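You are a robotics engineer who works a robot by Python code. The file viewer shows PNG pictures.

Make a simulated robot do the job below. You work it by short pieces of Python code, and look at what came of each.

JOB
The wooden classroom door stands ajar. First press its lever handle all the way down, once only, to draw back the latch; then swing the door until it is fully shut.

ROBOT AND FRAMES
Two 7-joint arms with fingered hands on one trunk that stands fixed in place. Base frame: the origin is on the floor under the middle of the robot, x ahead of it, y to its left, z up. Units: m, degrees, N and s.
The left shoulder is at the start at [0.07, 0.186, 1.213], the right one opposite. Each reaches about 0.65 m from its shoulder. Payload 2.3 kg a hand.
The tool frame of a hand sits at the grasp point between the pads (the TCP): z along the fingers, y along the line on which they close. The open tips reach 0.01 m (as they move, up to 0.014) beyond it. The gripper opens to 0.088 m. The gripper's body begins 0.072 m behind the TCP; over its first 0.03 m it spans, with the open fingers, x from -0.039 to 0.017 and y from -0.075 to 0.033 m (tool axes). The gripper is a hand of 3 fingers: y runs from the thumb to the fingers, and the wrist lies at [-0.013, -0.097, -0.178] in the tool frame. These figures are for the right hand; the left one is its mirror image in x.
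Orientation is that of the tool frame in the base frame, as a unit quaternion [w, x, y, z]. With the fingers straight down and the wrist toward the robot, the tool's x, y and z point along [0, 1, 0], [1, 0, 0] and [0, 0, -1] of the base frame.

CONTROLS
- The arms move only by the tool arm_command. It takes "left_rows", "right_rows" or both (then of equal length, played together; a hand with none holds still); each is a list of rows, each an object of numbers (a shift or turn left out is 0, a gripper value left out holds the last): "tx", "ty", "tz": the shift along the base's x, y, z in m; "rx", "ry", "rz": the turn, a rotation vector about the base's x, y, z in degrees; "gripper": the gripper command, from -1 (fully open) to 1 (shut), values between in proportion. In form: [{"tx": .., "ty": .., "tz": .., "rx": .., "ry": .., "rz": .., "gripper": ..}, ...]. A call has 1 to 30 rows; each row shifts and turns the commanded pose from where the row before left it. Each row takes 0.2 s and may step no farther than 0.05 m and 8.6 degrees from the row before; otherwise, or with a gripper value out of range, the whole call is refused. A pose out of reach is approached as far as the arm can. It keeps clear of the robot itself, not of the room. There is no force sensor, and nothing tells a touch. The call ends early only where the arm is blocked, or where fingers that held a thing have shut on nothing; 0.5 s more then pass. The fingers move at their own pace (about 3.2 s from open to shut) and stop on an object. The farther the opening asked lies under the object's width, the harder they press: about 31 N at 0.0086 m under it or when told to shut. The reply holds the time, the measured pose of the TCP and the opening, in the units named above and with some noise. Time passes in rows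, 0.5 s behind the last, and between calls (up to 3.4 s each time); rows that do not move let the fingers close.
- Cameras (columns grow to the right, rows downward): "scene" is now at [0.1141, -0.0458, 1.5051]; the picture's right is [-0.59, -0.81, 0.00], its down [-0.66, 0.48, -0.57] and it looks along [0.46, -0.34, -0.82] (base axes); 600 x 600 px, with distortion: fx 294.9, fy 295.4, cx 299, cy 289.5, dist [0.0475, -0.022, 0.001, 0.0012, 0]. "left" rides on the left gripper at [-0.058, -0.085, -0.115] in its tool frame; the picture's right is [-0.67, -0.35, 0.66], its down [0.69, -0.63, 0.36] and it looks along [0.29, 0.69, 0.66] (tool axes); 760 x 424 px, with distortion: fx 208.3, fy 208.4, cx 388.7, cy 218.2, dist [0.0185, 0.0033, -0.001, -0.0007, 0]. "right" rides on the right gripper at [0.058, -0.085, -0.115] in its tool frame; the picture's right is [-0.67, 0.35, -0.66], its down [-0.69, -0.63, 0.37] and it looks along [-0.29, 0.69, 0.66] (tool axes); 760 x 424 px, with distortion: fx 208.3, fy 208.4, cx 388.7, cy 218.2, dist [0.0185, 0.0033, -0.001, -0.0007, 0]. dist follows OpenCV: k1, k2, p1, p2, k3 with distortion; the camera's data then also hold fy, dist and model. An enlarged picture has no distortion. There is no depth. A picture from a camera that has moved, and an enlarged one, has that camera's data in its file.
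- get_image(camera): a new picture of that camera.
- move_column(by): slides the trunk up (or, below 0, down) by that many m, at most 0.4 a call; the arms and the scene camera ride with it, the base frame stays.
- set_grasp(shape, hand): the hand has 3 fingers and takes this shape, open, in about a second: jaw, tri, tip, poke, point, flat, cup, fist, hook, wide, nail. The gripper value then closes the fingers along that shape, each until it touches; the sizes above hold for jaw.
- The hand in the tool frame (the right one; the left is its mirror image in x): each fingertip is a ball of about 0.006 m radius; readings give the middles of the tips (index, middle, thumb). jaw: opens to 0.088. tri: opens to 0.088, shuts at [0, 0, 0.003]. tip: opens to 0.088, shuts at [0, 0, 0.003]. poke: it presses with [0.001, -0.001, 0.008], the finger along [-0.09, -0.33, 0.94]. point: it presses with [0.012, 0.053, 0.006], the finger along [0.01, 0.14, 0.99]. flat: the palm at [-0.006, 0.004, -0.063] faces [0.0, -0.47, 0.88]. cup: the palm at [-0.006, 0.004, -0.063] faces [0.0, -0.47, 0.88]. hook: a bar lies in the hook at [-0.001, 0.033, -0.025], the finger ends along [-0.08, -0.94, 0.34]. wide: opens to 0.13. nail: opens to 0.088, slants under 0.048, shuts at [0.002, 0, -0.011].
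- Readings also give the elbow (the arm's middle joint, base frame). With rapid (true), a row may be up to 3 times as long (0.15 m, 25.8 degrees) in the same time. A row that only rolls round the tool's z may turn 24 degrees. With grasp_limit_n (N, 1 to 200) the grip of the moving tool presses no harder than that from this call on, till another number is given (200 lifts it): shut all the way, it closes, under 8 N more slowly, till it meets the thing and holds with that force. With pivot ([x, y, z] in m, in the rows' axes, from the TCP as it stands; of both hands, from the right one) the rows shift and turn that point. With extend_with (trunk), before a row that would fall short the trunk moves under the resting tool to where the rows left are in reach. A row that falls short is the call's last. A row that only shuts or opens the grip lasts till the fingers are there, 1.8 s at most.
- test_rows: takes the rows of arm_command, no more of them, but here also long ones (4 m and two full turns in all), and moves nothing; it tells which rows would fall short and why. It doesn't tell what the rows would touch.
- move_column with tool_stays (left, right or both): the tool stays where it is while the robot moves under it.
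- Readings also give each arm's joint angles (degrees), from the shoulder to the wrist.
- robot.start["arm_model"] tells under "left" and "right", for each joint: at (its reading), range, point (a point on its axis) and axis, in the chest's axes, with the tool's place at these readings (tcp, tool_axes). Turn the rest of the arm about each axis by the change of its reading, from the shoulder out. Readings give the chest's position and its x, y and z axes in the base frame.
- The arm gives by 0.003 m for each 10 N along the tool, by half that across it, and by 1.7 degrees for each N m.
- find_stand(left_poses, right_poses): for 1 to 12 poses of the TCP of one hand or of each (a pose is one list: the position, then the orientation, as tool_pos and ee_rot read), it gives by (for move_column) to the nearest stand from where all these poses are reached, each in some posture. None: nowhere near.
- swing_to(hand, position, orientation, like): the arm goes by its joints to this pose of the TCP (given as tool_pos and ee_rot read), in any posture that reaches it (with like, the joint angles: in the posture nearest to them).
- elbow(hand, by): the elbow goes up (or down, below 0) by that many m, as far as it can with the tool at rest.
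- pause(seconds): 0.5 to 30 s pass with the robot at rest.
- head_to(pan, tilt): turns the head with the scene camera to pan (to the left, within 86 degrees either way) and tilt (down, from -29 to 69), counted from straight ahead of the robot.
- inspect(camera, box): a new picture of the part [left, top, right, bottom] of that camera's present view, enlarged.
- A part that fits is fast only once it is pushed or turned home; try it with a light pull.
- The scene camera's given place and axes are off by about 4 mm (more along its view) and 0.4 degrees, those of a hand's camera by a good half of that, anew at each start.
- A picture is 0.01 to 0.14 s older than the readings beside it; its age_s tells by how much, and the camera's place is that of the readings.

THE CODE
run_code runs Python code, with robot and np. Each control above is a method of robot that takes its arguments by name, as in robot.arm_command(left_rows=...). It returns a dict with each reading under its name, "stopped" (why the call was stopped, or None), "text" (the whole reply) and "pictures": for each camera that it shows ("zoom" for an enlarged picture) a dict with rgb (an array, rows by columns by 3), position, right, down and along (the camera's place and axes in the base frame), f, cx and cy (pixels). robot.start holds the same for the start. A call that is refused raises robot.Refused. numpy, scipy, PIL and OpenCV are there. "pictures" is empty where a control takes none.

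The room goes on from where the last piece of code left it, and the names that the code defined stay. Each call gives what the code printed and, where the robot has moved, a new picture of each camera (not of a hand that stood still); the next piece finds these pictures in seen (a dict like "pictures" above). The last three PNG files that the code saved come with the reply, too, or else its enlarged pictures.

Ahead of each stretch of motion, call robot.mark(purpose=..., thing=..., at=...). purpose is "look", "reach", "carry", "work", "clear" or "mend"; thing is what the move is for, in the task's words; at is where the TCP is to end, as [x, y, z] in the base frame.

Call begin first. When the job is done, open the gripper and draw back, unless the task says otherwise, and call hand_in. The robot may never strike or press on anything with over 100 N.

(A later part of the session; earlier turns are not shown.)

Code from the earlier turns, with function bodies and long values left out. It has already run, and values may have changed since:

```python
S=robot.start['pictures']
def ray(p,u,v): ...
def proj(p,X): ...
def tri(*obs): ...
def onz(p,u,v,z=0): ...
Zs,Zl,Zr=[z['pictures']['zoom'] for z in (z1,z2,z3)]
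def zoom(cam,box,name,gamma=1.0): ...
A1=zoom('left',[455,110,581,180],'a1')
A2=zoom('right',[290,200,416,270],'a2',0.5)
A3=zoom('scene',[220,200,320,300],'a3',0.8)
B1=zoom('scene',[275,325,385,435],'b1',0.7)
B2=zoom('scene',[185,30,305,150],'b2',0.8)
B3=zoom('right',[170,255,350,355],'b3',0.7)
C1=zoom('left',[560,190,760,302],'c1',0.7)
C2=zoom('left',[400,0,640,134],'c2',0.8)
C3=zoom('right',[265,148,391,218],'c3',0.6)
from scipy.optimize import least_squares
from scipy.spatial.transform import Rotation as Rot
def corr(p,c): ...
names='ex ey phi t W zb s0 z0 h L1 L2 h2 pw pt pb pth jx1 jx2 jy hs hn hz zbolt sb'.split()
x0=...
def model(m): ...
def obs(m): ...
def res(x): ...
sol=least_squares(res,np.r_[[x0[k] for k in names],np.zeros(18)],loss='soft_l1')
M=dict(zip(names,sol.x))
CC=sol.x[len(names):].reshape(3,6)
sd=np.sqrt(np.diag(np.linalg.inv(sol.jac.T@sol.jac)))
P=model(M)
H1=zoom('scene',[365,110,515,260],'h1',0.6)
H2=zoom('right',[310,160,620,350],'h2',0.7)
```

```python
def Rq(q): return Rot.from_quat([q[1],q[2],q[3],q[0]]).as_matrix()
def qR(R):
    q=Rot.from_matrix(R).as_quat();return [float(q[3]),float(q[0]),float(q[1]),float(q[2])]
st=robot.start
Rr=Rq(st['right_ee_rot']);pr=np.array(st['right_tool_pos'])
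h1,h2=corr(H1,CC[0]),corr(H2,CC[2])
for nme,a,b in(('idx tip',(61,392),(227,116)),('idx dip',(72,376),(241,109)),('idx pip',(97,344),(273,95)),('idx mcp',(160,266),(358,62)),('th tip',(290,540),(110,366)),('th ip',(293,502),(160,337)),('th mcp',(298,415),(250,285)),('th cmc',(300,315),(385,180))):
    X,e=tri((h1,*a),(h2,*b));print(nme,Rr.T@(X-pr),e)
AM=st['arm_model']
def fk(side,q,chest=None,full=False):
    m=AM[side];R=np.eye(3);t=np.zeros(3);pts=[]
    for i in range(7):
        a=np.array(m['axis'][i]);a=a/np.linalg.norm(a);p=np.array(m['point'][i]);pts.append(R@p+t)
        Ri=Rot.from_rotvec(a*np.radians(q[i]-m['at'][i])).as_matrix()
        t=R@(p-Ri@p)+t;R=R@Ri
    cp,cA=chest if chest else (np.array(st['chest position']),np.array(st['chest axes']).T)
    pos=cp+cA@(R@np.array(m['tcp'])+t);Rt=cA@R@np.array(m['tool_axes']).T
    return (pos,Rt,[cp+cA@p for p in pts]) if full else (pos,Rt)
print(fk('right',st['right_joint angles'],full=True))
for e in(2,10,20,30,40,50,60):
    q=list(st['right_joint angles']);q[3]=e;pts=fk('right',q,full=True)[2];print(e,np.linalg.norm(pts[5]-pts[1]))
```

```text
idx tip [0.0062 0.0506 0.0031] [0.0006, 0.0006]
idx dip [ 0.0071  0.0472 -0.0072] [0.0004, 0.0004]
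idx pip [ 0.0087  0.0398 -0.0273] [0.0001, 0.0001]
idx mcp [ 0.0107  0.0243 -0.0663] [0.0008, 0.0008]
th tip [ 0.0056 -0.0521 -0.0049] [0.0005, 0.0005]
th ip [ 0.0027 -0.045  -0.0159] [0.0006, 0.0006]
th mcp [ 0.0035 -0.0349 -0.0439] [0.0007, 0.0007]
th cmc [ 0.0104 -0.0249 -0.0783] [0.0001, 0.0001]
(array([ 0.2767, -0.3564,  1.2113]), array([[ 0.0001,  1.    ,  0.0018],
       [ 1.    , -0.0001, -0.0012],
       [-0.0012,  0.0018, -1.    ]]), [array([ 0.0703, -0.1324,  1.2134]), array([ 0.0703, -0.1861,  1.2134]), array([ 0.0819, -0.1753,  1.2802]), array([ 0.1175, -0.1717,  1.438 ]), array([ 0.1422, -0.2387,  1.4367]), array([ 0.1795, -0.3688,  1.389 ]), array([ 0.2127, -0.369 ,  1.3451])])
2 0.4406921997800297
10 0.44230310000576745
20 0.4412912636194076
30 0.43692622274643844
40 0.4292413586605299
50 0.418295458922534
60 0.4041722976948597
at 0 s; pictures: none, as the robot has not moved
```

```python
UP=np.array([0,0,1.])
HG=P(0.79,0.025,0)
PH0=M['phi']
def Rz(a): return Rot.from_rotvec([0,0,a]).as_matrix()
def rv(a,deg): return Rot.from_rotvec(np.array(a,float)*np.radians(deg)).as_matrix()
PIV=P(M['s0'],M['h'],M['z0'])
def lever(phi,th):
    o=HG+Rz(phi-PH0)@(PIV-HG)
    return o,Rz(phi)@rv([0,1,0],th)   # columns: along lever, normal, up
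def grasp_local(s,dep,beta,psi,gam):
    b=np.radians(beta)
    z=np.array([np.cos(b),-np.sin(b),0]);y=UP;x=np.cross(y,z)
    R=rv([0,1,0],gam)@rv([1,0,0],psi)@np.stack([x,y,z],1)
    g=np.array([s,-max(0,s-.064)*.12,0])
    return g+dep*R[:,2],R
def pose(gl,phi,th):
    o,L=lever(phi,th);return o+L@gl[0],L@gl[1]
WR=np.array([-.013,-.097,-.178]);SH=np.array([.0703+.004,-.1861-.002,1.2134])
print(HG)
for s in(.06,.07,.08):
  for beta in(30,35,40,45):
    for psi,gam in((0,0),(0,8),(-10,0),(-10,8),(-20,0)):
        gl=grasp_local(s,.012,beta,psi,gam)
        p,R=pose(gl,PH0,0);w=p+R@WR
        el=gl[1].T@(np.array([.004,-.004,0])-gl[0])
        print(s,beta,psi,gam,'reach',round(np.linalg.norm((w-SH)[:2]),3),'w',w,'lever elbow in tool',el)
```

```text
[ 1.1523 -0.5392  0.    ]
0.06 30 0 0 reach 0.4 w [ 0.4607 -0.0831  0.9216] lever elbow in tool [-0.0315  0.     -0.0585]
0.06 30 0 8 reach 0.391 w [ 0.4498 -0.0781  0.9435] lever elbow in tool [-0.0312 -0.0078 -0.058 ]
0.06 30 -10 0 reach 0.389 w [ 0.4532 -0.0994  0.9106] lever elbow in tool [-0.0314 -0.0007 -0.0585]
0.06 30 -10 8 reach 0.379 w [ 0.4409 -0.0937  0.9326] lever elbow in tool [-0.03   -0.0084 -0.0587]
0.06 30 -20 0 reach 0.377 w [ 0.445  -0.1172  0.9029] lever elbow in tool [-0.0313 -0.0014 -0.0586]
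0.06 35 0 0 reach 0.414 w [ 0.4723 -0.0743  0.9216] lever elbow in tool [-0.0354  0.     -0.0556]
0.06 35 0 8 reach 0.405 w [ 0.4613 -0.0693  0.9425] lever elbow in tool [-0.0351 -0.0078 -0.0551]
0.06 35 -10 0 reach 0.402 w [ 0.4647 -0.0908  0.9084] lever elbow in tool [-0.0353 -0.0007 -0.0556]
0.06 35 -10 8 reach 0.392 w [ 0.452  -0.085   0.9295] lever elbow in tool [-0.0339 -0.0084 -0.0559]
0.06 35 -20 0 reach 0.39 w [ 0.4562 -0.1091  0.8986] lever elbow in tool [-0.0352 -0.0014 -0.0557]
0.06 40 0 0 reach 0.428 w [ 0.4845 -0.0666  0.9216] lever elbow in tool [-0.0391  0.     -0.0523]
0.06 40 0 8 reach 0.419 w [ 0.4735 -0.0615  0.9414] lever elbow in tool [-0.0387 -0.0078 -0.0519]
0.06 40 -10 0 reach 0.416 w [ 0.4769 -0.0832  0.9063] lever elbow in tool [-0.039  -0.0007 -0.0524]
0.06 40 -10 8 reach 0.405 w [ 0.4639 -0.0772  0.9263] lever elbow in tool [-0.0376 -0.0084 -0.0528]
0.06 40 -20 0 reach 0.403 w [ 0.4682 -0.102   0.8944] lever elbow in tool [-0.0389 -0.0014 -0.0525]
0.06 45 0 0 reach 0.442 w [ 0.4975 -0.0599  0.9216] lever elbow in tool [-0.0424  0.     -0.0488]
0.06 45 0 8 reach 0.433 w [ 0.4863 -0.0548  0.9402] lever elbow in tool [-0.042  -0.0078 -0.0484]
0.06 45 -10 0 reach 0.43 w [ 0.4897 -0.0767  0.9043] lever elbow in tool [-0.0424 -0.0007 -0.0488]
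0.06 45 -10 8 reach 0.419 w [ 0.4764 -0.0706  0.923 ] lever elbow in tool [-0.041  -0.0084 -0.0494]
0.06 45 -20 0 reach 0.417 w [ 0.4808 -0.096   0.8905] lever elbow in tool [-0.0423 -0.0014 -0.0489]
0.07 30 0 0 reach 0.408 w [ 0.4695 -0.088   0.9216] lever elbow in tool [-0.0358  0.     -0.0675]
0.07 30 0 8 reach 0.398 w [ 0.4585 -0.0829  0.9435] lever elbow in tool [-0.0355 -0.0092 -0.067 ]
0.07 30 -10 0 reach 0.397 w [ 0.462  -0.1042  0.9106] lever elbow in tool [-0.0358 -0.0006 -0.0675]
0.07 30 -10 8 reach 0.386 w [ 0.4496 -0.0986  0.9326] lever elbow in tool [-0.0341 -0.0096 -0.0678]
0.07 30 -20 0 reach 0.385 w [ 0.4538 -0.122   0.9029] lever elbow in tool [-0.0357 -0.0011 -0.0676]
0.07 35 0 0 reach 0.421 w [ 0.481  -0.0792  0.9216] lever elbow in tool [-0.0405  0.     -0.0642]
0.07 35 0 8 reach 0.412 w [ 0.47   -0.0741  0.9425] lever elbow in tool [-0.0402 -0.0092 -0.0637]
0.07 35 -10 0 reach 0.41 w [ 0.4735 -0.0956  0.9084] lever elbow in tool [-0.0405 -0.0006 -0.0642]
0.07 35 -10 8 reach 0.399 w [ 0.4608 -0.0898  0.9295] lever elbow in tool [-0.0388 -0.0096 -0.0646]
0.07 35 -20 0 reach 0.398 w [ 0.465  -0.1139  0.8986] lever elbow in tool [-0.0404 -0.0011 -0.0643]
0.07 40 0 0 reach 0.435 w [ 0.4933 -0.0714  0.9216] lever elbow in tool [-0.0449  0.     -0.0605]
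0.07 40 0 8 reach 0.426 w [ 0.4823 -0.0663  0.9414] lever elbow in tool [-0.0445 -0.0092 -0.06  ]
0.07 40 -10 0 reach 0.423 w [ 0.4857 -0.0881  0.9063] lever elbow in tool [-0.0449 -0.0006 -0.0605]
0.07 40 -10 8 reach 0.412 w [ 0.4727 -0.0821  0.9263] lever elbow in tool [-0.0433 -0.0096 -0.061 ]
0.07 40 -20 0 reach 0.411 w [ 0.477  -0.1069  0.8944] lever elbow in tool [-0.0448 -0.0011 -0.0606]
0.07 45 0 0 reach 0.449 w [ 0.5062 -0.0648  0.9216] lever elbow in tool [-0.049   0.     -0.0563]
0.07 45 0 8 reach 0.44 w [ 0.4951 -0.0596  0.9402] lever elbow in tool [-0.0485 -0.0092 -0.0559]
0.07 45 -10 0 reach 0.437 w [ 0.4985 -0.0816  0.9043] lever elbow in tool [-0.049  -0.0006 -0.0564]
0.07 45 -10 8 reach 0.426 w [ 0.4852 -0.0754  0.923 ] lever elbow in tool [-0.0474 -0.0096 -0.0571]
0.07 45 -20 0 reach 0.424 w [ 0.4896 -0.1008  0.8905] lever elbow in tool [-0.0488 -0.0011 -0.0565]
0.08 30 0 0 reach 0.415 w [ 0.4781 -0.0932  0.9216] lever elbow in tool [-0.0398  0.     -0.0768]
0.08 30 0 8 reach 0.405 w [ 0.4671 -0.0882  0.9435] lever elbow in tool [-0.0394 -0.0106 -0.0761]
0.08 30 -10 0 reach 0.404 w [ 0.4706 -0.1095  0.9106] lever elbow in tool [-0.0398 -0.0004 -0.0768]
0.08 30 -10 8 reach 0.393 w [ 0.4582 -0.1038  0.9326] lever elbow in tool [-0.0378 -0.0108 -0.0771]
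0.08 30 -20 0 reach 0.393 w [ 0.4624 -0.1273  0.9029] lever elbow in tool [-0.0397 -0.0007 -0.0768]
0.08 35 0 0 reach 0.428 w [ 0.4896 -0.0844  0.9216] lever elbow in tool [-0.0453  0.     -0.0731]
0.08 35 0 8 reach 0.419 w [ 0.4786 -0.0794  0.9425] lever elbow in tool [-0.0449 -0.0106 -0.0725]
0.08 35 -10 0 reach 0.417 w [ 0.482  -0.1009  0.9084] lever elbow in tool [-0.0453 -0.0004 -0.0731]
0.08 35 -10 8 reach 0.406 w [ 0.4694 -0.0951  0.9295] lever elbow in tool [-0.0433 -0.0108 -0.0735]
0.08 35 -20 0 reach 0.405 w [ 0.4736 -0.1192  0.8986] lever elbow in tool [-0.0452 -0.0007 -0.0731]
0.08 40 0 0 reach 0.442 w [ 0.5019 -0.0767  0.9216] lever elbow in tool [-0.0504  0.     -0.0689]
0.08 40 0 8 reach 0.433 w [ 0.4908 -0.0716  0.9414] lever elbow in tool [-0.05   -0.0106 -0.0683]
0.08 40 -10 0 reach 0.431 w [ 0.4942 -0.0933  0.9063] lever elbow in tool [-0.0504 -0.0004 -0.0689]
0.08 40 -10 8 reach 0.419 w [ 0.4812 -0.0873  0.9263] lever elbow in tool [-0.0485 -0.0108 -0.0695]
0.08 40 -20 0 reach 0.418 w [ 0.4856 -0.1121  0.8944] lever elbow in tool [-0.0503 -0.0007 -0.069 ]
0.08 45 0 0 reach 0.456 w [ 0.5148 -0.07    0.9216] lever elbow in tool [-0.0552  0.     -0.0643]
0.08 45 0 8 reach 0.447 w [ 0.5037 -0.0649  0.9402] lever elbow in tool [-0.0547 -0.0106 -0.0637]
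0.08 45 -10 0 reach 0.444 w [ 0.5071 -0.0868  0.9043] lever elbow in tool [-0.0552 -0.0004 -0.0643]
0.08 45 -10 8 reach 0.433 w [ 0.4938 -0.0807  0.923 ] lever elbow in tool [-0.0534 -0.0108 -0.0651]
0.08 45 -20 0 reach 0.432 w [ 0.4982 -0.1061  0.8905] lever elbow in tool [-0.0551 -0.0007 -0.0644]
at 0 s; pictures: none, as the robot has not moved
```

```python
from scipy.interpolate import CubicSpline, PchipInterpolator
from scipy.spatial.transform import RotationSpline, Slerp
def mkrows(p0,R0,poses,grip=None):
    rows=[]
    for i,(p,R) in enumerate(poses):
        t=p-p0;r=np.degrees(Rot.from_matrix(R@R0.T).as_rotvec())
        row=dict(tx=float(t[0]),ty=float(t[1]),tz=float(t[2]),rx=float(r[0]),ry=float(r[1]),rz=float(r[2]))
        if grip is not None: row['gripper']=float(grip[i] if np.ndim(grip) else grip)
        rows.append(row);p0,R0=p,R
    return rows
def lim(rows): return max(np.linalg.norm([r['tx'],r['ty'],r['tz']]) for r in rows),max(np.linalg.norm([r['rx'],r['ry'],r['rz']]) for r in rows)
def seg(a,b,r,n=6): return [(np.array(a)+(np.array(b)-np.array(a))*k,r) for k in np.linspace(0,1,n)]
def handsph(w=.05):
    return seg([.006,w,.003],[.011,.024,-.066],.009)+seg([-.01,w,.003],[-.015,.03,-.06],.009)+seg([0,-w,.002],[.005,-.025,-.078],.011)+seg([-.003,.015,-.072],[-.01,-.04,-.105],.021)+seg([-.013,-.05,-.117],WR,.042)+seg([.058,-.085,-.115],[0,-.06,-.13],.02)
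def clear(p,R,phi,th=0,w=.05):
    o,L=lever(phi,th);o,D=lever(phi,0);md=ml=mj=9
    lv=np.array([o+L@a for a,_ in seg([0,-.06,0],[0,0,0],0,12)+seg([0,0,0],[.064,0,0],0,12)+seg([.064,0,0],[.115,-.006,0],0,12)])
    for c,r in handsph(w):
        X=p+R@c;l=D.T@(X-o)
        dx=max(-M['s0']-.012-l[0],0);dy=max(abs(l[1]+M['h'])-.02,0)
        md=min(md,np.hypot(dx,dy)-r);ml=min(ml,np.linalg.norm(lv-X,axis=1).min()-r-.0083);mj=min(mj,X[1]+.53-r)
    return round(md,3),round(ml,3),round(mj,3)
GL=grasp_local(.074,.016,38,-3,3)
pg,Rg=pose(GL,PH0,0);print(pg,qR(Rg),np.linalg.norm(pg+Rg@WR-(SH-[0,0,.22])))
DZ=-.22
def rpath(p0,R0,N=18):
    ppre=pg+np.array([-.028,.075,0]);Rpre=Rz(np.radians(14))@Rg
    cs=CubicSpline([0,.33,.66,1],[p0,[.315,-.235,1.0],[.425,-.125,1.015],ppre])
    sl=Slerp([0,1],Rot.from_matrix([R0,Rpre]))
    u=np.linspace(0,1,N+1)[1:];u=u-.5*np.sin(2*np.pi*u)/(2*np.pi)
    return [(cs(k),sl(min(k,1)).as_matrix()) for k in u]
def lpath(p0,R0,N=18,n=12):
    p1=np.array([.33,.19,p0[2]+.03]);u=np.minimum(np.arange(1,N+1)/n,1);u=u-.5*np.sin(2*np.pi*u)/(2*np.pi)
    return [(p0+(p1-p0)*k,Rz(np.radians(-55*k))@R0) for k in u]
p0=pr+[0,0,DZ];RP=rpath(p0,Rr)
for p,R in RP+[(pg,Rg)]:print(p,p+R@WR,clear(p,R,PH0))
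pl=np.array(st['left_tool_pos'])+[0,0,DZ];Rl=Rq(st['left_ee_rot']);LP=lpath(pl,Rl)
rr,lr=mkrows(p0,Rr,RP),mkrows(pl,Rl,LP);print(lim(rr),lim(lr))
print(robot.test_rows(left_rows=lr,right_rows=rr)['text'])
rest=[(pg,Rg),pose(GL,PH0,20),pose(GL,PH0,45),pose(GL,-.3,45),pose(GL,-.15,45),pose(GL,0.01,45),pose(GL,0.01,20),pose(GL,0.01,0)]
T=robot.test_rows(left_rows=mkrows(pl,Rl,LP+[LP[-1]]*len(rest)),right_rows=mkrows(p0,Rr,RP+rest));print(T)
cam=dict(S['left']);Q=LP[-1][1]@Rl.T
cam['position']=LP[-1][0]+Q@(S['left']['position']-np.array(st['left_tool_pos']))
for k in('right','down','along'):cam[k]=Q@cam[k]
print(proj(cam,[pg,pose(GL,0,0)[0],[.42,-.23,1.0]]))
```

```text
[ 0.5867 -0.2323  1.0185] [0.689618699400291, 0.6835722338795402, 0.19303137633964715, 0.14104587287406833] 0.43129858948032646
[ 0.2795 -0.3508  0.9893] [ 0.1754 -0.3586  1.1636] (np.float64(0.117), np.float64(0.175), np.float64(0.127))
[ 0.2789 -0.3409  0.9899] [ 0.167  -0.3428  1.1594] (np.float64(0.11), np.float64(0.17), np.float64(0.141))
[ 0.2798 -0.3281  0.9909] [ 0.1589 -0.3228  1.154 ] (np.float64(0.101), np.float64(0.163), np.float64(0.158))
[ 0.2829 -0.3111  0.9923] [ 0.1518 -0.2971  1.1468] (np.float64(0.088), np.float64(0.153), np.float64(0.181))
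[ 0.2893 -0.2893  0.9943] [ 0.1471 -0.2647  1.1372] (np.float64(0.071), np.float64(0.14), np.float64(0.209))
[ 0.3004 -0.2625  0.997 ] [ 0.1468 -0.2258  1.1248] (np.float64(0.051), np.float64(0.124), np.float64(0.242))
[ 0.3169 -0.2318  1.0004] [ 0.1529 -0.1818  1.1092] (np.float64(0.034), np.float64(0.107), np.float64(0.272))
[ 0.339  -0.1995  1.0042] [ 0.1666 -0.1358  1.0907] (np.float64(0.028), np.float64(0.095), np.float64(0.304))
[ 0.3657 -0.1688  1.0082] [ 0.1881 -0.0919  1.0698] (np.float64(0.022), np.float64(0.088), np.float64(0.334))
[ 0.3954 -0.1429  1.0119] [ 0.2162 -0.0542  1.0476] (np.float64(0.039), np.float64(0.078), np.float64(0.361))
[ 0.4259 -0.1246  1.0151] [ 0.2486 -0.0259  1.0251] (np.float64(0.064), np.float64(0.07), np.float64(0.38))
[ 0.455  -0.1147  1.0174] [ 0.2825 -0.0084  1.0037] (np.float64(0.084), np.float64(0.065), np.float64(0.392))
[ 0.4812 -0.1128  1.0188] [ 0.3152 -0.0009  0.9844] (np.float64(0.096), np.float64(0.062), np.float64(0.395))
[ 0.5035 -0.1171  1.0195] [ 0.3448 -0.0013  0.9677] (np.float64(0.101), np.float64(0.059), np.float64(0.392))
[ 0.5217 -0.1251  1.0197] [ 0.3701 -0.0069  0.9538] (np.float64(0.101), np.float64(0.056), np.float64(0.386))
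[ 0.5363 -0.135   1.0195] [ 0.3914 -0.0153  0.9424] (np.float64(0.098), np.float64(0.052), np.float64(0.377))
[ 0.5482 -0.1457  1.0191] [ 0.4093 -0.0252  0.9328] (np.float64(0.094), np.float64(0.049), np.float64(0.367))
[ 0.5587 -0.1573  1.0185] [ 0.4255 -0.0363  0.9243] (np.float64(0.087), np.float64(0.046), np.float64(0.357))
[ 0.5867 -0.2323  1.0185] [ 0.4868 -0.0826  0.9243] (np.float64(0.031), np.float64(0.005), np.float64(0.283))
(np.float64(0.04091155505884618), np.float64(8.099550975465418)) (np.float64(0.030964865036005578), np.float64(6.771713800846896))
left hand would fall short: row 12 (row 12: joint 3, 7 at its end (1 is at the shoulder); short by 0.009 m and 2.0 degrees; another posture of the arm reaches the last pose; with extend_with the robot looks for a place from which the rows are in reach)
right hand would fall short: row 4, 5, 6, 7, 8, 9, 10, 11, 12, 13 (row 4: the arm would meet the robot's body; short by 0.008 m and 2.0 degrees; another posture of the arm reaches the last pose; with extend_with the robot looks for a place from which the rows are in reach)
left fingertips at the last pose, as now bent (base frame): [[0.352, 0.149, 1.243], [0.364, 0.157, 1.242], [0.299, 0.233, 1.244]]
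right fingertips at the last pose, as now bent (base frame): [[0.565, -0.152, 1.288], [0.556, -0.162, 1.29], [0.555, -0.159, 1.19]]
{'stopped': None, 'text': "left hand would fall short: row 12, 13, 14, 15, 16, 17, 18, 19, 20, 21, 22, 23, 24, 25, 26 (row 12: joint 3, 7 at its end (1 is at the shoulder); short by 0.009 m and 2.0 degrees; another posture of the arm reaches the last pose; with extend_with the robot looks for a place from which the rows are in reach)\nright hand would fall short: row 4, 5, 6, 7, 8, 9, 10, 11, 12, 13, 14, 15, 16, 17, 18, 19, 20, 21, 22, 23, 24, 25, 26 (row 4: the arm would meet the robot's body; short by 0.008 m and 2.0 degrees; another posture of the arm reaches the last pose; with extend_with the robot looks for a place from which the rows are in reach)\nleft fingertips at the last pose, as now bent (base frame): [[0.352, 0.149, 1.243], [0.364, 0.157, 1.242], [0.299, 0.233, 1.244]]\nright fingertips at the last pose, as now bent (base frame): [[0.515, -0.496, 1.288], [0.508, -0.508, 1.29], [0.507, -0.505, 1.19]]", 'left hand would fall short': 'row 12, 13, 14, 15, 16, 17, 18, 19, 20, 21, 22, 23, 24, 25, 26 (row 12: joint 3, 7 at its end (1 is at the shoulder); short by 0.009 m and 2.0 degrees; another posture of the arm reaches the last pose; with extend_with the robot looks for a place from which the rows are in reach)', 'right hand would fall short': "row 4, 5, 6, 7, 8, 9, 10, 11, 12, 13, 14, 15, 16, 17, 18, 19, 20, 21, 22, 23, 24, 25, 26 (row 4: the arm would meet the robot's body; short by 0.008 m and 2.0 degrees; another posture of the arm reaches the last pose; with extend_with the robot looks for a place from which the rows are in reach)", 'left fingertips at the last pose, as now bent (base frame)': [[0.352, 0.149, 1.243], [0.364, 0.157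, 1.242], [0.299, 0.233, 1.244]], 'right fingertips at the last pose, as now bent (base frame)': [[0.515, -0.496, 1.288], [0.508, -0.508, 1.29], [0.507, -0.505, 1.19]], 'pictures': {}}
[[328.5532  87.027 ]
 [366.5939  -0.9308]
 [387.1995  41.5832]]
at 0 s; pictures: scene
```

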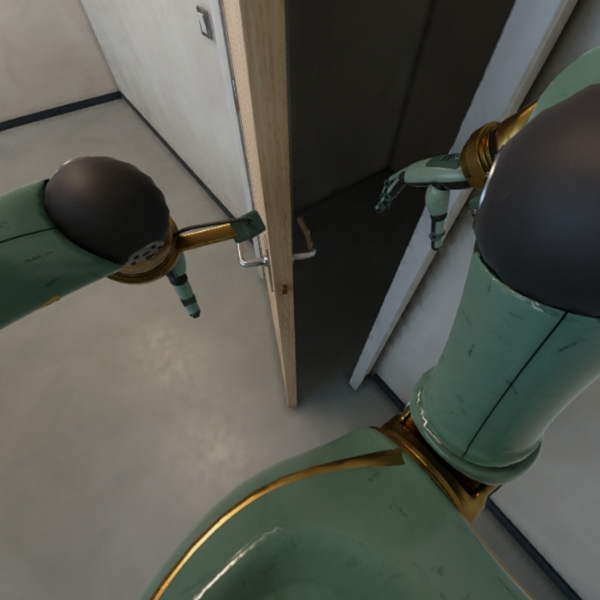

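```python
CH=(np.array(st['chest position'])+[.004,-.002,DZ-.002],np.array(st['chest axes']).T)
def ik(side,p,R,q0,ch=CH,w=1e-4,fix=None):
    rg=np.array(AM[side]['range']);q0=np.clip(np.array(q0,float),rg[:,0]+.01,rg[:,1]-.01)
    def f(q):
        a,B=fk(side,q,ch);r=[a-p,.2*Rot.from_matrix(B@R.T).as_rotvec(),w*(q-q0)*.1]
        if fix: r.append([.01*(q[fix[0]]-fix[1])])
        return np.concatenate(r)
    s=least_squares(f,q0,bounds=(rg[:,0],rg[:,1]));return s.x,np.linalg.norm(s.fun[:6])
np.set_printoptions(precision=3,suppress=True,linewidth=160)
for nm,(p,R) in (('grasp',(pg,Rg)),('pressed',pose(GL,PH0,45)),('shut',pose(GL,0,45)),('released',pose(GL,0,0))):
  for j3 in(-120,-90,-60,-30,0,30):
    for w0 in ([50,-65,-90],):
        q,e=ik('right',p,R,[80,-10,j3,40]+w0,fix=(2,j3));print(nm,q.round(0),round(e,4),fk('right',q,CH,True)[2][3])
```

```text
grasp [  75.  -23. -120.   21.  -13.  -73.  104.] 0.0069 [ 0.289 -0.117  0.948]
grasp [ 81. -23. -90.  18. -42. -77. 108.] 0.0074 [ 0.291 -0.12   0.956]
grasp [ 86. -23. -60.  21. 109.  80. -68.] 0.0068 [ 0.291 -0.117  0.964]
grasp [ 95. -23. -30.  34.  82.  85. -60.] 0.0019 [ 0.29  -0.109  0.992]
grasp [ 99. -15.  -0.  38.  53.  94. -63.] 0.0 [ 0.296 -0.129  1.005]
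grasp [ 82. -14.  30.   2.  19.  85. -78.] 0.0066 [ 0.288 -0.122  0.939]
pressed [  91.  -20. -120.    2.   34.  -78.   57.] 0.0357 [ 0.296 -0.127  1.006]
pressed [ 91. -20. -90.   2.   4. -78.  57.] 0.0357 [ 0.297 -0.13   0.997]
pressed [ 92. -20. -60.   2. -26. -78.  58.] 0.0357 [ 0.296 -0.127  0.987]
pressed [ 98. -23. -30.  15. -55. -74.  64.] 0.0368 [ 0.29  -0.109  1.001]
pressed [126. -22.  -0.  68. -88. -65.  97.] 0.0 [ 0.259 -0.101  1.096]
pressed [121.  -4.  30.  68.  63.  86. -88.] 0.0 [ 0.28  -0.162  1.09 ]
shut [  74.   -3. -120.   97.  164.  -64.  -80.] 0.0384 [ 0.298 -0.196  0.938]
shut [  98.   -5.  -90.   98.  164.  -66. -116.] 0.0189 [ 0.302 -0.192  1.022]
shut [ 122.    3.  -60.  100.  164.  -61. -154.] 0.0013 [ 0.273 -0.221  1.103]
shut [ 150.   36.  -31.   81.  128.  -28. -172.] 0.0501 [ 0.179 -0.332  1.137]
shut [ 170.   77.   -0.   99.    0.   38. -103.] 0.004 [ 0.106 -0.411  1.037]
shut [ 152.   90.   30.  100.    7.   38. -125.] 0.0 [ 0.098 -0.417  0.993]
released [  53.    3. -120.   83.   80.   33.   65.] 0.0 [ 0.264 -0.221  0.865]
released [ 77.  -3. -90.  82.  60.  57.  52.] 0.0 [ 0.298 -0.199  0.938]
released [ 129.   19.  -59.   89.  164.  -81. -144.] 0.0899 [ 0.246 -0.279  1.114]
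released [ 130.   35.  -30.   83.  164.  -87. -172.] 0.041 [ 0.225 -0.33   1.091]
released [ 104.   46.   -0.   49.  160.  -83. -172.] 0.0605 [ 0.235 -0.352  1.007]
released [  72.   40.   30.    2.  151.  -63. -172.] 0.0661 [ 0.243 -0.326  0.917]
at 0 s; pictures: none, as the robot has not moved
```

```python
seq=[(PH0,0),(PH0,15),(PH0,30),(PH0,45),(-.3,45),(-.2,45),(-.1,45),(0,45),(0,30),(0,15),(0,0)]
for j3 in(0,30,60,90):
    q=np.array([95,-10,j3,40,53-j3,95,-65.])
    print('j3',j3)
    for a in seq:
        q,e=ik('right',*pose(GL,*a),q,fix=(2,j3));print('  ',np.round(a,2),q.round(0),round(e,4),fk('right',q,CH,True)[2][3])
qs=np.array(st['right_joint angles'])
qp,e=ik('right',*RP[-1],[95,-10,50,40,3,95,-65.],fix=(2,50));print(qp,e)
for k in np.linspace(0,1,13):
    p,R,pts=fk('right',qs+(qp-qs)*k,CH,True);print(round(k,2),p,pts[5],np.array(clear(p,R,PH0)))
```

```text
j3 0
   [-0.43  0.  ] [ 99. -15.   0.  38.  53.  94. -63.] 0.0 [ 0.296 -0.129  1.005]
   [-0.43 15.  ] [111. -18.   0.  55.  66.  87. -64.] 0.0 [ 0.286 -0.117  1.047]
   [-0.43 30.  ] [119. -21.   0.  64.  78.  76. -71.] 0.0 [ 0.272 -0.107  1.075]
   [-0.43 45.  ] [126. -22.   0.  68.  92.  65. -83.] 0.0 [ 0.259 -0.101  1.096]
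   [-0.3 45. ] [140.  -8.  -0. 101.  60.  60. -58.] 0.0 [ 0.238 -0.157  1.15 ]
   [-0.2 45. ] [146.  17.  -0. 112.  32.  66. -58.] 0.0 [ 0.216 -0.255  1.16 ]
   [-0.1 45. ] [156.  50.  -0. 112.   8.  60. -77.] 0.0 [ 0.156 -0.362  1.117]
   [ 0 45] [ 170.   77.   -0.   99.    0.   38. -103.] 0.004 [ 0.106 -0.411  1.037]
   [ 0 30] [159.  72.   0.  97. -26.  48. -67.] 0.0 [ 0.122 -0.406  1.049]
   [ 0 15] [142.  60.   0.  91. -30.  69. -41.] 0.0 [ 0.162 -0.387  1.067]
   [0 0] [129.  50.   0.  82. -23.  86. -23.] 0.0 [ 0.203 -0.364  1.065]
j3 30
   [-0.43  0.  ] [ 97.  -5.  30.  38.  22. 101. -71.] 0.0 [ 0.302 -0.155  0.999]
   [-0.43 15.  ] [107.  -4.  30.  55.  35.  99. -74.] 0.0 [ 0.298 -0.162  1.038]
   [-0.43 30.  ] [114.  -3.  30.  64.  48.  93. -80.] 0.0 [ 0.29  -0.163  1.067]
   [-0.43 45.  ] [121.  -4.  30.  68.  63.  86. -88.] 0.0 [ 0.28  -0.162  1.09 ]
   [-0.3 45. ] [132.  22.  30. 101.  41.  86. -80.] 0.0 [ 0.249 -0.265  1.12 ]
   [-0.2 45. ] [136.  48.  30. 112.  20.  81. -90.] 0.0 [ 0.201 -0.35   1.095]
   [-0.1 45. ] [ 143.   73.   30.  112.    6.   63. -106.] 0.0 [ 0.137 -0.403  1.042]
   [ 0 45] [ 152.   90.   30.  100.    7.   38. -125.] 0.0 [ 0.098 -0.417  0.993]
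   [ 0 30] [141.  85.  30.  97. -24.  42. -85.] 0.0 [ 0.109 -0.415  1.003]
   [ 0 15] [130.  77.  30.  91. -40.  58. -58.] 0.0 [ 0.135 -0.408  1.016]
   [0 0] [120.  68.  30.  83. -41.  75. -40.] 0.0 [ 0.169 -0.395  1.023]
j3 60
   [-0.43  0.  ] [ 90.   1.  60.  38. -10. 102. -82.] 0.0 [ 0.303 -0.174  0.98 ]
   [-0.43 15.  ] [ 97.   7.  60.  55.   3. 104. -89.] 0.0 [ 0.304 -0.194  1.006]
   [-0.43 30.  ] [102.   9.  60.  64.  18. 103. -95.] 0.0 [ 0.301 -0.203  1.029]
   [-0.43 45.  ] [ 108.    9.   60.   68.   34.  100. -101.] 0.0 [ 0.296 -0.206  1.05 ]
   [-0.3 45. ] [ 113.   39.   60.  101.   21.   99. -101.] 0.0 [ 0.255 -0.315  1.057]
   [-0.2 45. ] [ 116.   60.   60.  112.   11.   86. -108.] 0.0 [ 0.198 -0.377  1.037]
   [-0.1 45. ] [ 118.   79.   60.  112.    5.   64. -116.] 0.0 [ 0.136 -0.409  1.011]
   [ 0 45] [ 122.   90.   60.  100.    7.   38. -125.] 0.0 [ 0.098 -0.417  0.993]
   [ 0 30] [114.  87.  60.  97. -24.  41. -89.] 0.0 [ 0.108 -0.416  0.994]
   [ 0 15] [106.  82.  60.  91. -42.  54. -64.] 0.0 [ 0.129 -0.411  0.995]
   [0 0] [100.  74.  60.  83. -49.  68. -47.] 0.0 [ 0.156 -0.403  0.994]
j3 90
   [-0.43  0.  ] [ 81.   4.  90.  38. -41.  97. -91.] 0.0 [ 0.301 -0.181  0.955]
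   [-0.43 15.  ] [  83.   10.   90.   55.  -28.  101. -104.] 0.0 [ 0.302 -0.206  0.964]
   [-0.43 30.  ] [  87.   13.   90.   64.  -13.  104. -113.] 0.0 [ 0.302 -0.216  0.979]
   [-0.43 45.  ] [  91.   14.   90.   68.    4.  106. -119.] 0.0 [ 0.302 -0.22   0.996]
   [-0.3 45. ] [  91.   43.   90.  101.    4.  103. -119.] 0.0 [ 0.257 -0.327  0.996]
   [-0.2 45. ] [  92.   63.   90.  112.    4.   88. -120.] 0.0 [ 0.198 -0.382  0.995]
   [-0.1 45. ] [  92.   80.   90.  112.    5.   65. -122.] 0.0 [ 0.136 -0.41   0.993]
   [ 0 45] [  92.   90.   90.  100.    7.   38. -126.] 0.0 [ 0.098 -0.417  0.992]
   [ 0 30] [ 85.  87.  90.  97. -23.  40. -92.] 0.0 [ 0.108 -0.416  0.988]
   [ 0 15] [ 80.  83.  90.  91. -44.  51. -68.] 0.0 [ 0.126 -0.412  0.982]
   [0 0] [ 77.  76.  90.  83. -55.  63. -52.] 0.0 [ 0.15  -0.404  0.973]
[101.503   1.677  50.     68.497  -0.116 115.    -74.566] 0.0011818065103674812
0.0 [ 0.281 -0.358  0.989] [ 0.184 -0.371  1.167] [0.122 0.178 0.117]
0.08 [ 0.311 -0.386  0.966] [ 0.239 -0.359  1.154] [0.121 0.17  0.116]
0.17 [ 0.354 -0.404  0.951] [ 0.29  -0.34   1.132] [0.102 0.141 0.11 ]
0.25 [ 0.409 -0.406  0.939] [ 0.333 -0.315  1.104] [0.058 0.106 0.104]
0.33 [ 0.469 -0.388  0.93 ] [ 0.369 -0.284  1.072] [0.012 0.055 0.117]
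0.42 [ 0.527 -0.35   0.922] [ 0.395 -0.25   1.039] [-0.032  0.005  0.149]
0.5 [ 0.575 -0.297  0.92 ] [ 0.413 -0.213  1.008] [-0.042 -0.013  0.195]
0.58 [ 0.608 -0.239  0.926] [ 0.423 -0.175  0.98 ] [-0.009  0.001  0.25 ]
0.67 [ 0.624 -0.185  0.941] [ 0.427 -0.139  0.958] [0.027 0.018 0.302]
0.75 [ 0.625 -0.146  0.964] [ 0.428 -0.105  0.942] [0.061 0.042 0.343]
0.83 [ 0.614 -0.129  0.99 ] [ 0.427 -0.076  0.931] [0.088 0.06  0.367]
0.92 [ 0.592 -0.135  1.01 ] [ 0.426 -0.053  0.926] [0.099 0.065 0.371]
1.0 [ 0.56  -0.157  1.019] [ 0.427 -0.036  0.925] [0.088 0.046 0.357]
at 0 s; pictures: none, as the robot has not moved
```

```python
HS=handsph();HC=np.array([c for c,r in HS]);HR=np.array([r for c,r in HS])
o0,D0=lever(PH0,0)
LV=np.array([o0+D0@a for a,_ in seg([0,-.16,0],[0,0,0],0,9)+seg([0,0,0],[.115,-.006,0],0,8)+seg([0,-.156,0],[.115,-.15,0],0,6)])
def clr(p,R):
    X=p+HC@R.T;l=(X-o0)@D0
    dx=-M['s0']-.012-l[:,0];dy=l[:,1]+M['h']-.02   # all behind the near face counts as door
    d=np.where((dx<0)&(dy<0),np.maximum(dx,dy),np.hypot(np.maximum(dx,0),np.maximum(dy,0)))-HR
    return d.min(),(np.linalg.norm(X[:,None]-LV[None],axis=2).min(1)-HR-.0083).min(),X
ppre=pg+np.array([-.030,.062,0]);Rpre=Rz(np.radians(14))@Rg
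def optpath(j3,N=20,cl=.035):
    qp,e=ik('right',ppre,Rpre,[95,-10,j3,50,53-j3,100,-65.],fix=(2,j3))
    u=np.linspace(0,1,N+1);kn=np.linspace(0,1,5)
    def Q(x): return CubicSpline(kn,np.vstack([qs,x.reshape(3,7),qp]))(u)
    def f(x):
        q=Q(x);r=[np.diff(q,axis=0).ravel()*.02];ps=[];Rs=[]
        for qq in q:
            p,R=fk('right',qq,CH);a,b,X=clr(p,R);ps.append(p);Rs.append(R)
            body=(np.hypot(X[:,0]-.03,np.maximum(abs(X[:,1])-.12,0))-HR).min()
            r.append([100*max(cl-a,0),100*max(.03-b,0),50*max(.11-body,0),.3*max(qq[3]-122,0),.3*max(-15-qq[1],0),.3*max(qq[5]-110,0),.3*max(qq[0]-170,0)])
        r.append(np.diff(ps,axis=0).ravel()*12);Rs=Rot.from_matrix(Rs);r.append((Rs[1:]*Rs[:-1].inv()).as_rotvec().ravel()*3)
        return np.concatenate(r)
    s=least_squares(f,np.array([qs+(qp-qs)*k+[0,0,0,25,0,0,0] for k in kn[1:-1]]).ravel(),max_nfev=40,x_scale=10)
    return Q(s.x)
QP=optpath(20)
for q in QP:
    p,R,pts=fk('right',q,CH,True);print(q.round(0),p,pts[5],np.array(clr(p,R)[:2]))
RP=[fk('right',q,CH) for q in QP[1:]]
rr=mkrows(p0,Rr,RP);print(lim(rr))
def lpath(p0,R0,N=20,n=10):
    p1=np.array([.36,.20,p0[2]]);u=np.minimum(np.arange(1,N+1)/n,1);u=u-.5*np.sin(2*np.pi*u)/(2*np.pi)
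    r=Rot.from_matrix(Rz(np.radians(-35))@rv([0,1,0],-25)).as_rotvec()
    return [(p0+(p1-p0)*k,Rot.from_rotvec(r*k).as_matrix()@R0) for k in u]
LP=lpath(pl,Rl)
print(robot.test_rows(left_rows=mkrows(pl,Rl,LP+[LP[-1]]*len(rest)),right_rows=mkrows(p0,Rr,RP+rest))['text'])
```

```text
[170.  -9. -70. 115.  53. -65. -90.] [ 0.281 -0.358  0.989] [ 0.184 -0.371  1.167] [0.007 0.104]
[169. -11. -67. 117.  49. -71. -89.] [ 0.271 -0.322  0.977] [ 0.195 -0.358  1.162] [0.033 0.115]
[169. -13. -63. 119.  47. -73. -88.] [ 0.267 -0.293  0.967] [ 0.21  -0.344  1.154] [0.051 0.12 ]
[169. -14. -57. 120.  47. -73. -86.] [ 0.271 -0.268  0.957] [ 0.227 -0.329  1.146] [0.056 0.121]
[169. -15. -49. 121.  47. -71. -84.] [ 0.28  -0.246  0.947] [ 0.246 -0.31   1.137] [0.055 0.122]
[170. -15. -41. 122.  48. -66. -81.] [ 0.295 -0.226  0.937] [ 0.264 -0.288  1.128] [0.05  0.119]
[170. -15. -32. 122.  50. -59. -77.] [ 0.315 -0.207  0.927] [ 0.28  -0.263  1.118] [0.043 0.114]
[170. -15. -23. 122.  52. -50. -74.] [ 0.338 -0.187  0.918] [ 0.294 -0.236  1.109] [0.033 0.107]
[170. -14. -15. 122.  55. -39. -70.] [ 0.363 -0.167  0.911] [ 0.304 -0.207  1.101] [0.035 0.1  ]
[170. -14.  -7. 121.  57. -27. -66.] [ 0.39  -0.149  0.907] [ 0.311 -0.179  1.092] [0.038 0.091]
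[168. -14.   0. 120.  59. -15. -63.] [ 0.415 -0.136  0.907] [ 0.315 -0.153  1.083] [0.041 0.081]
[166. -14.   6. 119.  60.  -1. -60.] [ 0.44  -0.13   0.909] [ 0.319 -0.131  1.072] [0.047 0.071]
[163. -14.  10. 118.  60.  13. -57.] [ 0.464 -0.131  0.915] [ 0.322 -0.113  1.06 ] [0.052 0.061]
[159. -14.  14. 116.  60.  27. -54.] [ 0.486 -0.135  0.925] [ 0.327 -0.098  1.046] [0.056 0.05 ]
[155. -14.  16. 113.  59.  42. -52.] [ 0.505 -0.141  0.939] [ 0.334 -0.085  1.032] [0.06  0.039]
[149. -14.  18. 109.  57.  56. -51.] [ 0.522 -0.147  0.955] [ 0.343 -0.074  1.016] [0.064 0.031]
[144. -14.  19. 105.  55.  69. -50.] [ 0.536 -0.151  0.972] [ 0.354 -0.065  0.999] [0.068 0.03 ]
[137. -14.  20.  99.  51.  81. -49.] [ 0.546 -0.154  0.989] [ 0.368 -0.057  0.982] [0.073 0.031]
[130. -14.  20.  92.  48.  92. -49.] [ 0.553 -0.157  1.002] [ 0.384 -0.051  0.963] [0.077 0.037]
[122. -13.  20.  83.  43. 102. -50.] [ 0.556 -0.162  1.013] [ 0.403 -0.048  0.944] [0.081 0.04 ]
[114. -12.  20.  73.  37. 109. -51.] [ 0.557 -0.17   1.018] [ 0.424 -0.049  0.924] [0.075 0.037]
(np.float64(0.03985349419471432), np.float64(10.530765529720233))
every row is in reach
left fingertips at the last pose, as now bent (base frame): [[0.393, 0.172, 1.234], [0.402, 0.183, 1.233], [0.322, 0.228, 1.193]]
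right fingertips at the last pose, as now bent (base frame): [[0.515, -0.497, 1.288], [0.508, -0.508, 1.29], [0.506, -0.505, 1.19]]
at 0 s; pictures: scene
```

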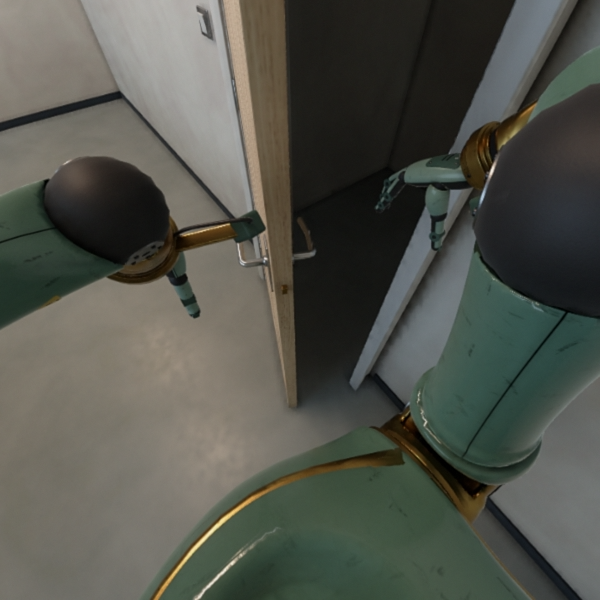

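```python
def resample(ps,Rs,dp=.036,dr=7.6):
    ps=np.array(ps);Rs=Rot.from_matrix(Rs)
    c=np.maximum(np.linalg.norm(np.diff(ps,axis=0),axis=1)/dp,np.degrees((Rs[1:]*Rs[:-1].inv()).magnitude())/dr)
    s=np.r_[0,np.cumsum(c)];n=int(np.ceil(s[-1]))+1
    w=np.ones(n);w[0]=w[-1]=.5;u=np.minimum(np.cumsum(w)/w.sum()*s[-1],s[-1])
    return list(zip(CubicSpline(s,ps)(u),Slerp(s,Rs)(u).as_matrix()))
F=[fk('right',q,CH) for q in QP];ps=np.array([f[0] for f in F]);Rs=[f[1] for f in F]
cands={}
for fl in(0,.5,1):
    p2=ps.copy();p2[:,2]=(1-fl)*ps[:,2]+fl*np.linspace(ps[0,2],ps[-1,2],len(ps))
    RP=resample(p2,Rs);LP=lpath(pl,Rl,N=len(RP));cands[fl]=RP
    rs=[(pg,Rg),pose(GL,PH0,45),pose(GL,-.2,45),pose(GL,0.01,45),pose(GL,0.01,0)]
    print(fl,len(RP),lim(mkrows(p0,Rr,RP)),np.min([clr(*a)[:2] for a in RP[2:]],0))
    print(robot.test_rows(left_rows=mkrows(pl,Rl,LP+[LP[-1]]*len(rs)),right_rows=mkrows(p0,Rr,RP+rs))['text'][:300])
cam=dict(S['left']);Q=LP[-1][1]@Rl.T
cam['position']=LP[-1][0]+Q@(S['left']['position']-np.array(st['left_tool_pos']))
for k in('right','down','along'):cam[k]=Q@cam[k]
print(cam['position'],proj(cam,[pg,pose(GL,0,0)[0],[.42,-.23,1.0]]),lim(mkrows(pl,Rl,LP)))
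```

```text
0 24 (np.float64(0.034684070487756395), np.float64(7.300108085015301)) [0.033 0.03 ]
right hand would fall short: row 5, 7 (row 5: the arm would meet the robot's body; short by 0.01 m and 1.0 degrees; another posture of the arm reaches the last pose; with extend_with the robot looks for a place from which the rows are in reach)
left fingertips at the last pose, as now bent (base fra
0.5 23 (np.float64(0.03627837619095311), np.float64(7.557987950540296)) [0.032 0.029]
right hand would fall short: row 5, 6, 7, 8, 9, 10, 11, 12, 13, 14, 15, 16, 17, 18, 19, 20, 21, 22, 23, 24, 25, 26, 27, 28 (row 5: the arm would meet the robot's body; short by 0.033 m and 3.0 degrees; another posture of the arm reaches the last pose; with extend_with the robot looks for a place fro
1 23 (np.float64(0.0362140759595119), np.float64(7.545853744682027)) [0.032 0.032]
right hand would fall short: row 5, 6, 7, 8, 9, 10, 11, 12, 13, 14, 15, 16, 17, 18, 19, 20, 21, 22, 23, 24, 25, 26, 27, 28 (row 5: the arm would meet the robot's body; short by 0.035 m and 4.0 degrees; another posture of the arm reaches the last pose; with extend_with the robot looks for a place fro
[0.225 0.225 1.063] [[443.372  74.588]
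 [521.339 -25.608]
 [523.201   8.77 ]] (np.float64(0.03754182084394654), np.float64(6.279446609476614))
at 0 s; pictures: scene
```

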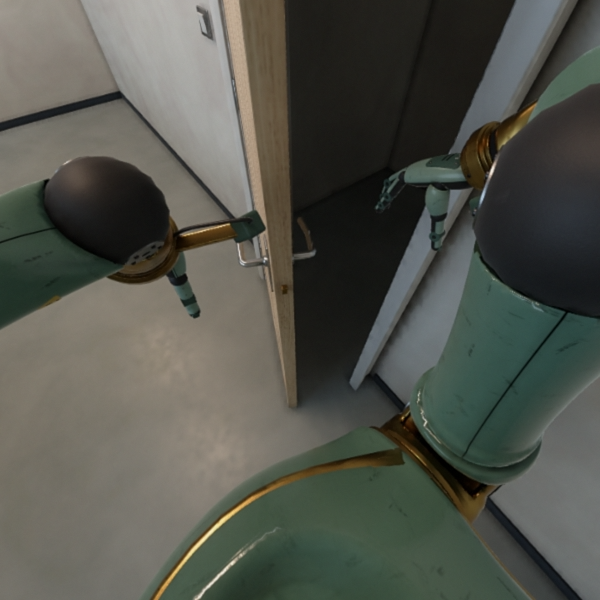

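```python
def optpath(j3,q4max,q2min,N=20,cl=.033):
    qp,e=ik('right',ppre,Rpre,[95,-10,j3,50,53-j3,100,-65.],fix=(2,j3))
    u=np.linspace(0,1,N+1);kn=np.linspace(0,1,5)
    def Q(x): return CubicSpline(kn,np.vstack([qs,x.reshape(3,7),qp]))(u)
    def f(x):
        q=Q(x);r=[np.diff(q,axis=0).ravel()*.02];ps=[];Rs=[]
        for i,qq in enumerate(q):
            p,R=fk('right',qq,CH);a,b,X=clr(p,R);ps.append(p);Rs.append(R)
            if i<3:a=1
            body=(np.hypot(X[:,0]-.03,np.maximum(abs(X[:,1])-.12,0))-HR).min()
            r.append([100*max(cl-a,0),100*max(.03-b,0),50*max(.13-body,0),.3*max(qq[3]-q4max,0),.3*max(q2min-qq[1],0),.3*max(qq[5]-110,0),.3*max(qq[0]-170+i*1.2,0)])
        r.append(np.diff(ps,axis=0).ravel()*12);Rs=Rot.from_matrix(Rs);r.append((Rs[1:]*Rs[:-1].inv()).as_rotvec().ravel()*3)
        return np.concatenate(r)
    s=least_squares(f,QP[[5,10,15]].ravel(),max_nfev=30,x_scale=10)
    return Q(s.x)
def lpath(p0,R0,N=20,n=11):
    p1=np.array([.36,.20,p0[2]]);u=np.minimum(np.arange(1,N+1)/n,1);u=u-.5*np.sin(2*np.pi*u)/(2*np.pi)
    r=Rot.from_matrix(Rz(np.radians(-45))@rv([0,1,0],-40)).as_rotvec()
    return [(p0+(p1-p0)*k,Rot.from_rotvec(r*k).as_matrix()@R0) for k in u]
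ppre=pg+np.array([-.026,.055,0]);Rpre=Rz(np.radians(14))@Rg
for key in((20,122,-9),(20,115,-12)):
    Q2=optpath(*key);F=[fk('right',q,CH) for q in Q2]
    for q,f in list(zip(Q2,F))[::2]:print(q.round(0),f[0])
    RP=resample([f[0] for f in F],[f[1] for f in F]);LP=lpath(pl,Rl,N=len(RP));cands[key]=RP
    print(key,len(RP),lim(mkrows(p0,Rr,RP)),np.min([clr(*a)[:2] for a in RP[3:]],0))
    rs=[(pg,Rg),pose(GL,PH0,45),pose(GL,0.01,45),pose(GL,0.01,0)]
    print(robot.test_rows(left_rows=mkrows(pl,Rl,LP+[LP[-1]]*len(rs)),right_rows=mkrows(p0,Rr,RP+rs))['text'][:500])
```

```text
[170.  -9. -70. 115.  53. -65. -90.] [ 0.281 -0.358  0.989]
[167.  -9. -53. 119.  50. -65. -87.] [ 0.296 -0.283  0.941]
[165.  -9. -36. 122.  50. -57. -82.] [ 0.31  -0.229  0.905]
[163.  -9. -20. 122.  51. -43. -75.] [ 0.335 -0.189  0.877]
[161.  -9.  -6. 122.  53. -25. -68.] [ 0.372 -0.157  0.859]
[158.  -8.   5. 120.  54.  -3. -62.] [ 0.417 -0.136  0.856]
[154.  -7.  14. 117.  54.  22. -57.] [ 0.465 -0.13   0.873]
[148.  -7.  20. 113.  51.  47. -54.] [ 0.51  -0.136  0.91 ]
[139.  -7.  23. 105.  47.  71. -52.] [ 0.544 -0.15   0.957]
[128.  -8.  23.  91.  42.  92. -51.] [ 0.561 -0.167  0.998]
[114. -11.  20.  72.  36. 108. -51.] [ 0.561 -0.177  1.018]
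(20, 122, -9) 24 (np.float64(0.03543874232032326), np.float64(7.469416212577995)) [0.031 0.029]
left hand would fall short: row 9, 10, 11, 12, 13, 14, 15, 16, 17, 18, 19, 20, 21, 22, 23, 24, 25, 26, 27, 28 (row 9: joint 7 at its end (1 is at the shoulder); short by 0.004 m and 1.0 degrees; another posture of the arm reaches the last pose; with extend_with the robot looks for a place from which the rows are in reach)
right hand would fall short: row 6 (row 6: the arm would meet the robot's body; short by 0.032 m and 2.0 degrees; another posture of the arm reaches the last pose; with extend_
[170.  -9. -70. 115.  53. -65. -90.] [ 0.281 -0.358  0.989]
[168. -11. -41. 115.  44. -65. -71.] [ 0.31  -0.248  0.944]
[165. -12. -21. 115.  41. -55. -58.] [ 0.329 -0.185  0.91 ]
[163. -12.  -7. 115.  42. -38. -51.] [ 0.366 -0.145  0.885]
[160. -11.   2. 115.  46. -16. -48.] [ 0.418 -0.124  0.878]
[157. -11.   8. 114.  49.   8. -47.] [ 0.468 -0.124  0.888]
[152. -11.  14. 112.  51.  32. -46.] [ 0.506 -0.135  0.908]
[145. -11.  18. 108.  51.  55. -47.] [ 0.531 -0.145  0.936]
[137. -11.  20. 101.  49.  76. -47.] [ 0.548 -0.153  0.968]
[127. -11.  21.  90.  44.  94. -49.] [ 0.559 -0.161  0.997]
[114. -11.  20.  72.  36. 108. -51.] [ 0.561 -0.177  1.018]
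(20, 115, -12) 24 (np.float64(0.03598631309626678), np.float64(7.593392108468896)) [0.027 0.03 ]
left hand would fall short: row 9, 10, 11, 12, 13, 14, 15, 16, 17, 18, 19, 20, 21, 22, 23, 24, 25, 26, 27, 28 (row 9: joint 7 at its end (1 is at the shoulder); short by 0.004 m and 1.0 degrees; another posture of the arm reaches the last pose; with extend_with the robot looks for a place from which the rows are in reach)
right hand would fall short: row 4 (row 4: the arm would meet the robot's body; short by 0.01 m and 2.0 degrees; another posture of the arm reaches the last pose; with extend_w
at 0 s; pictures: scene
```

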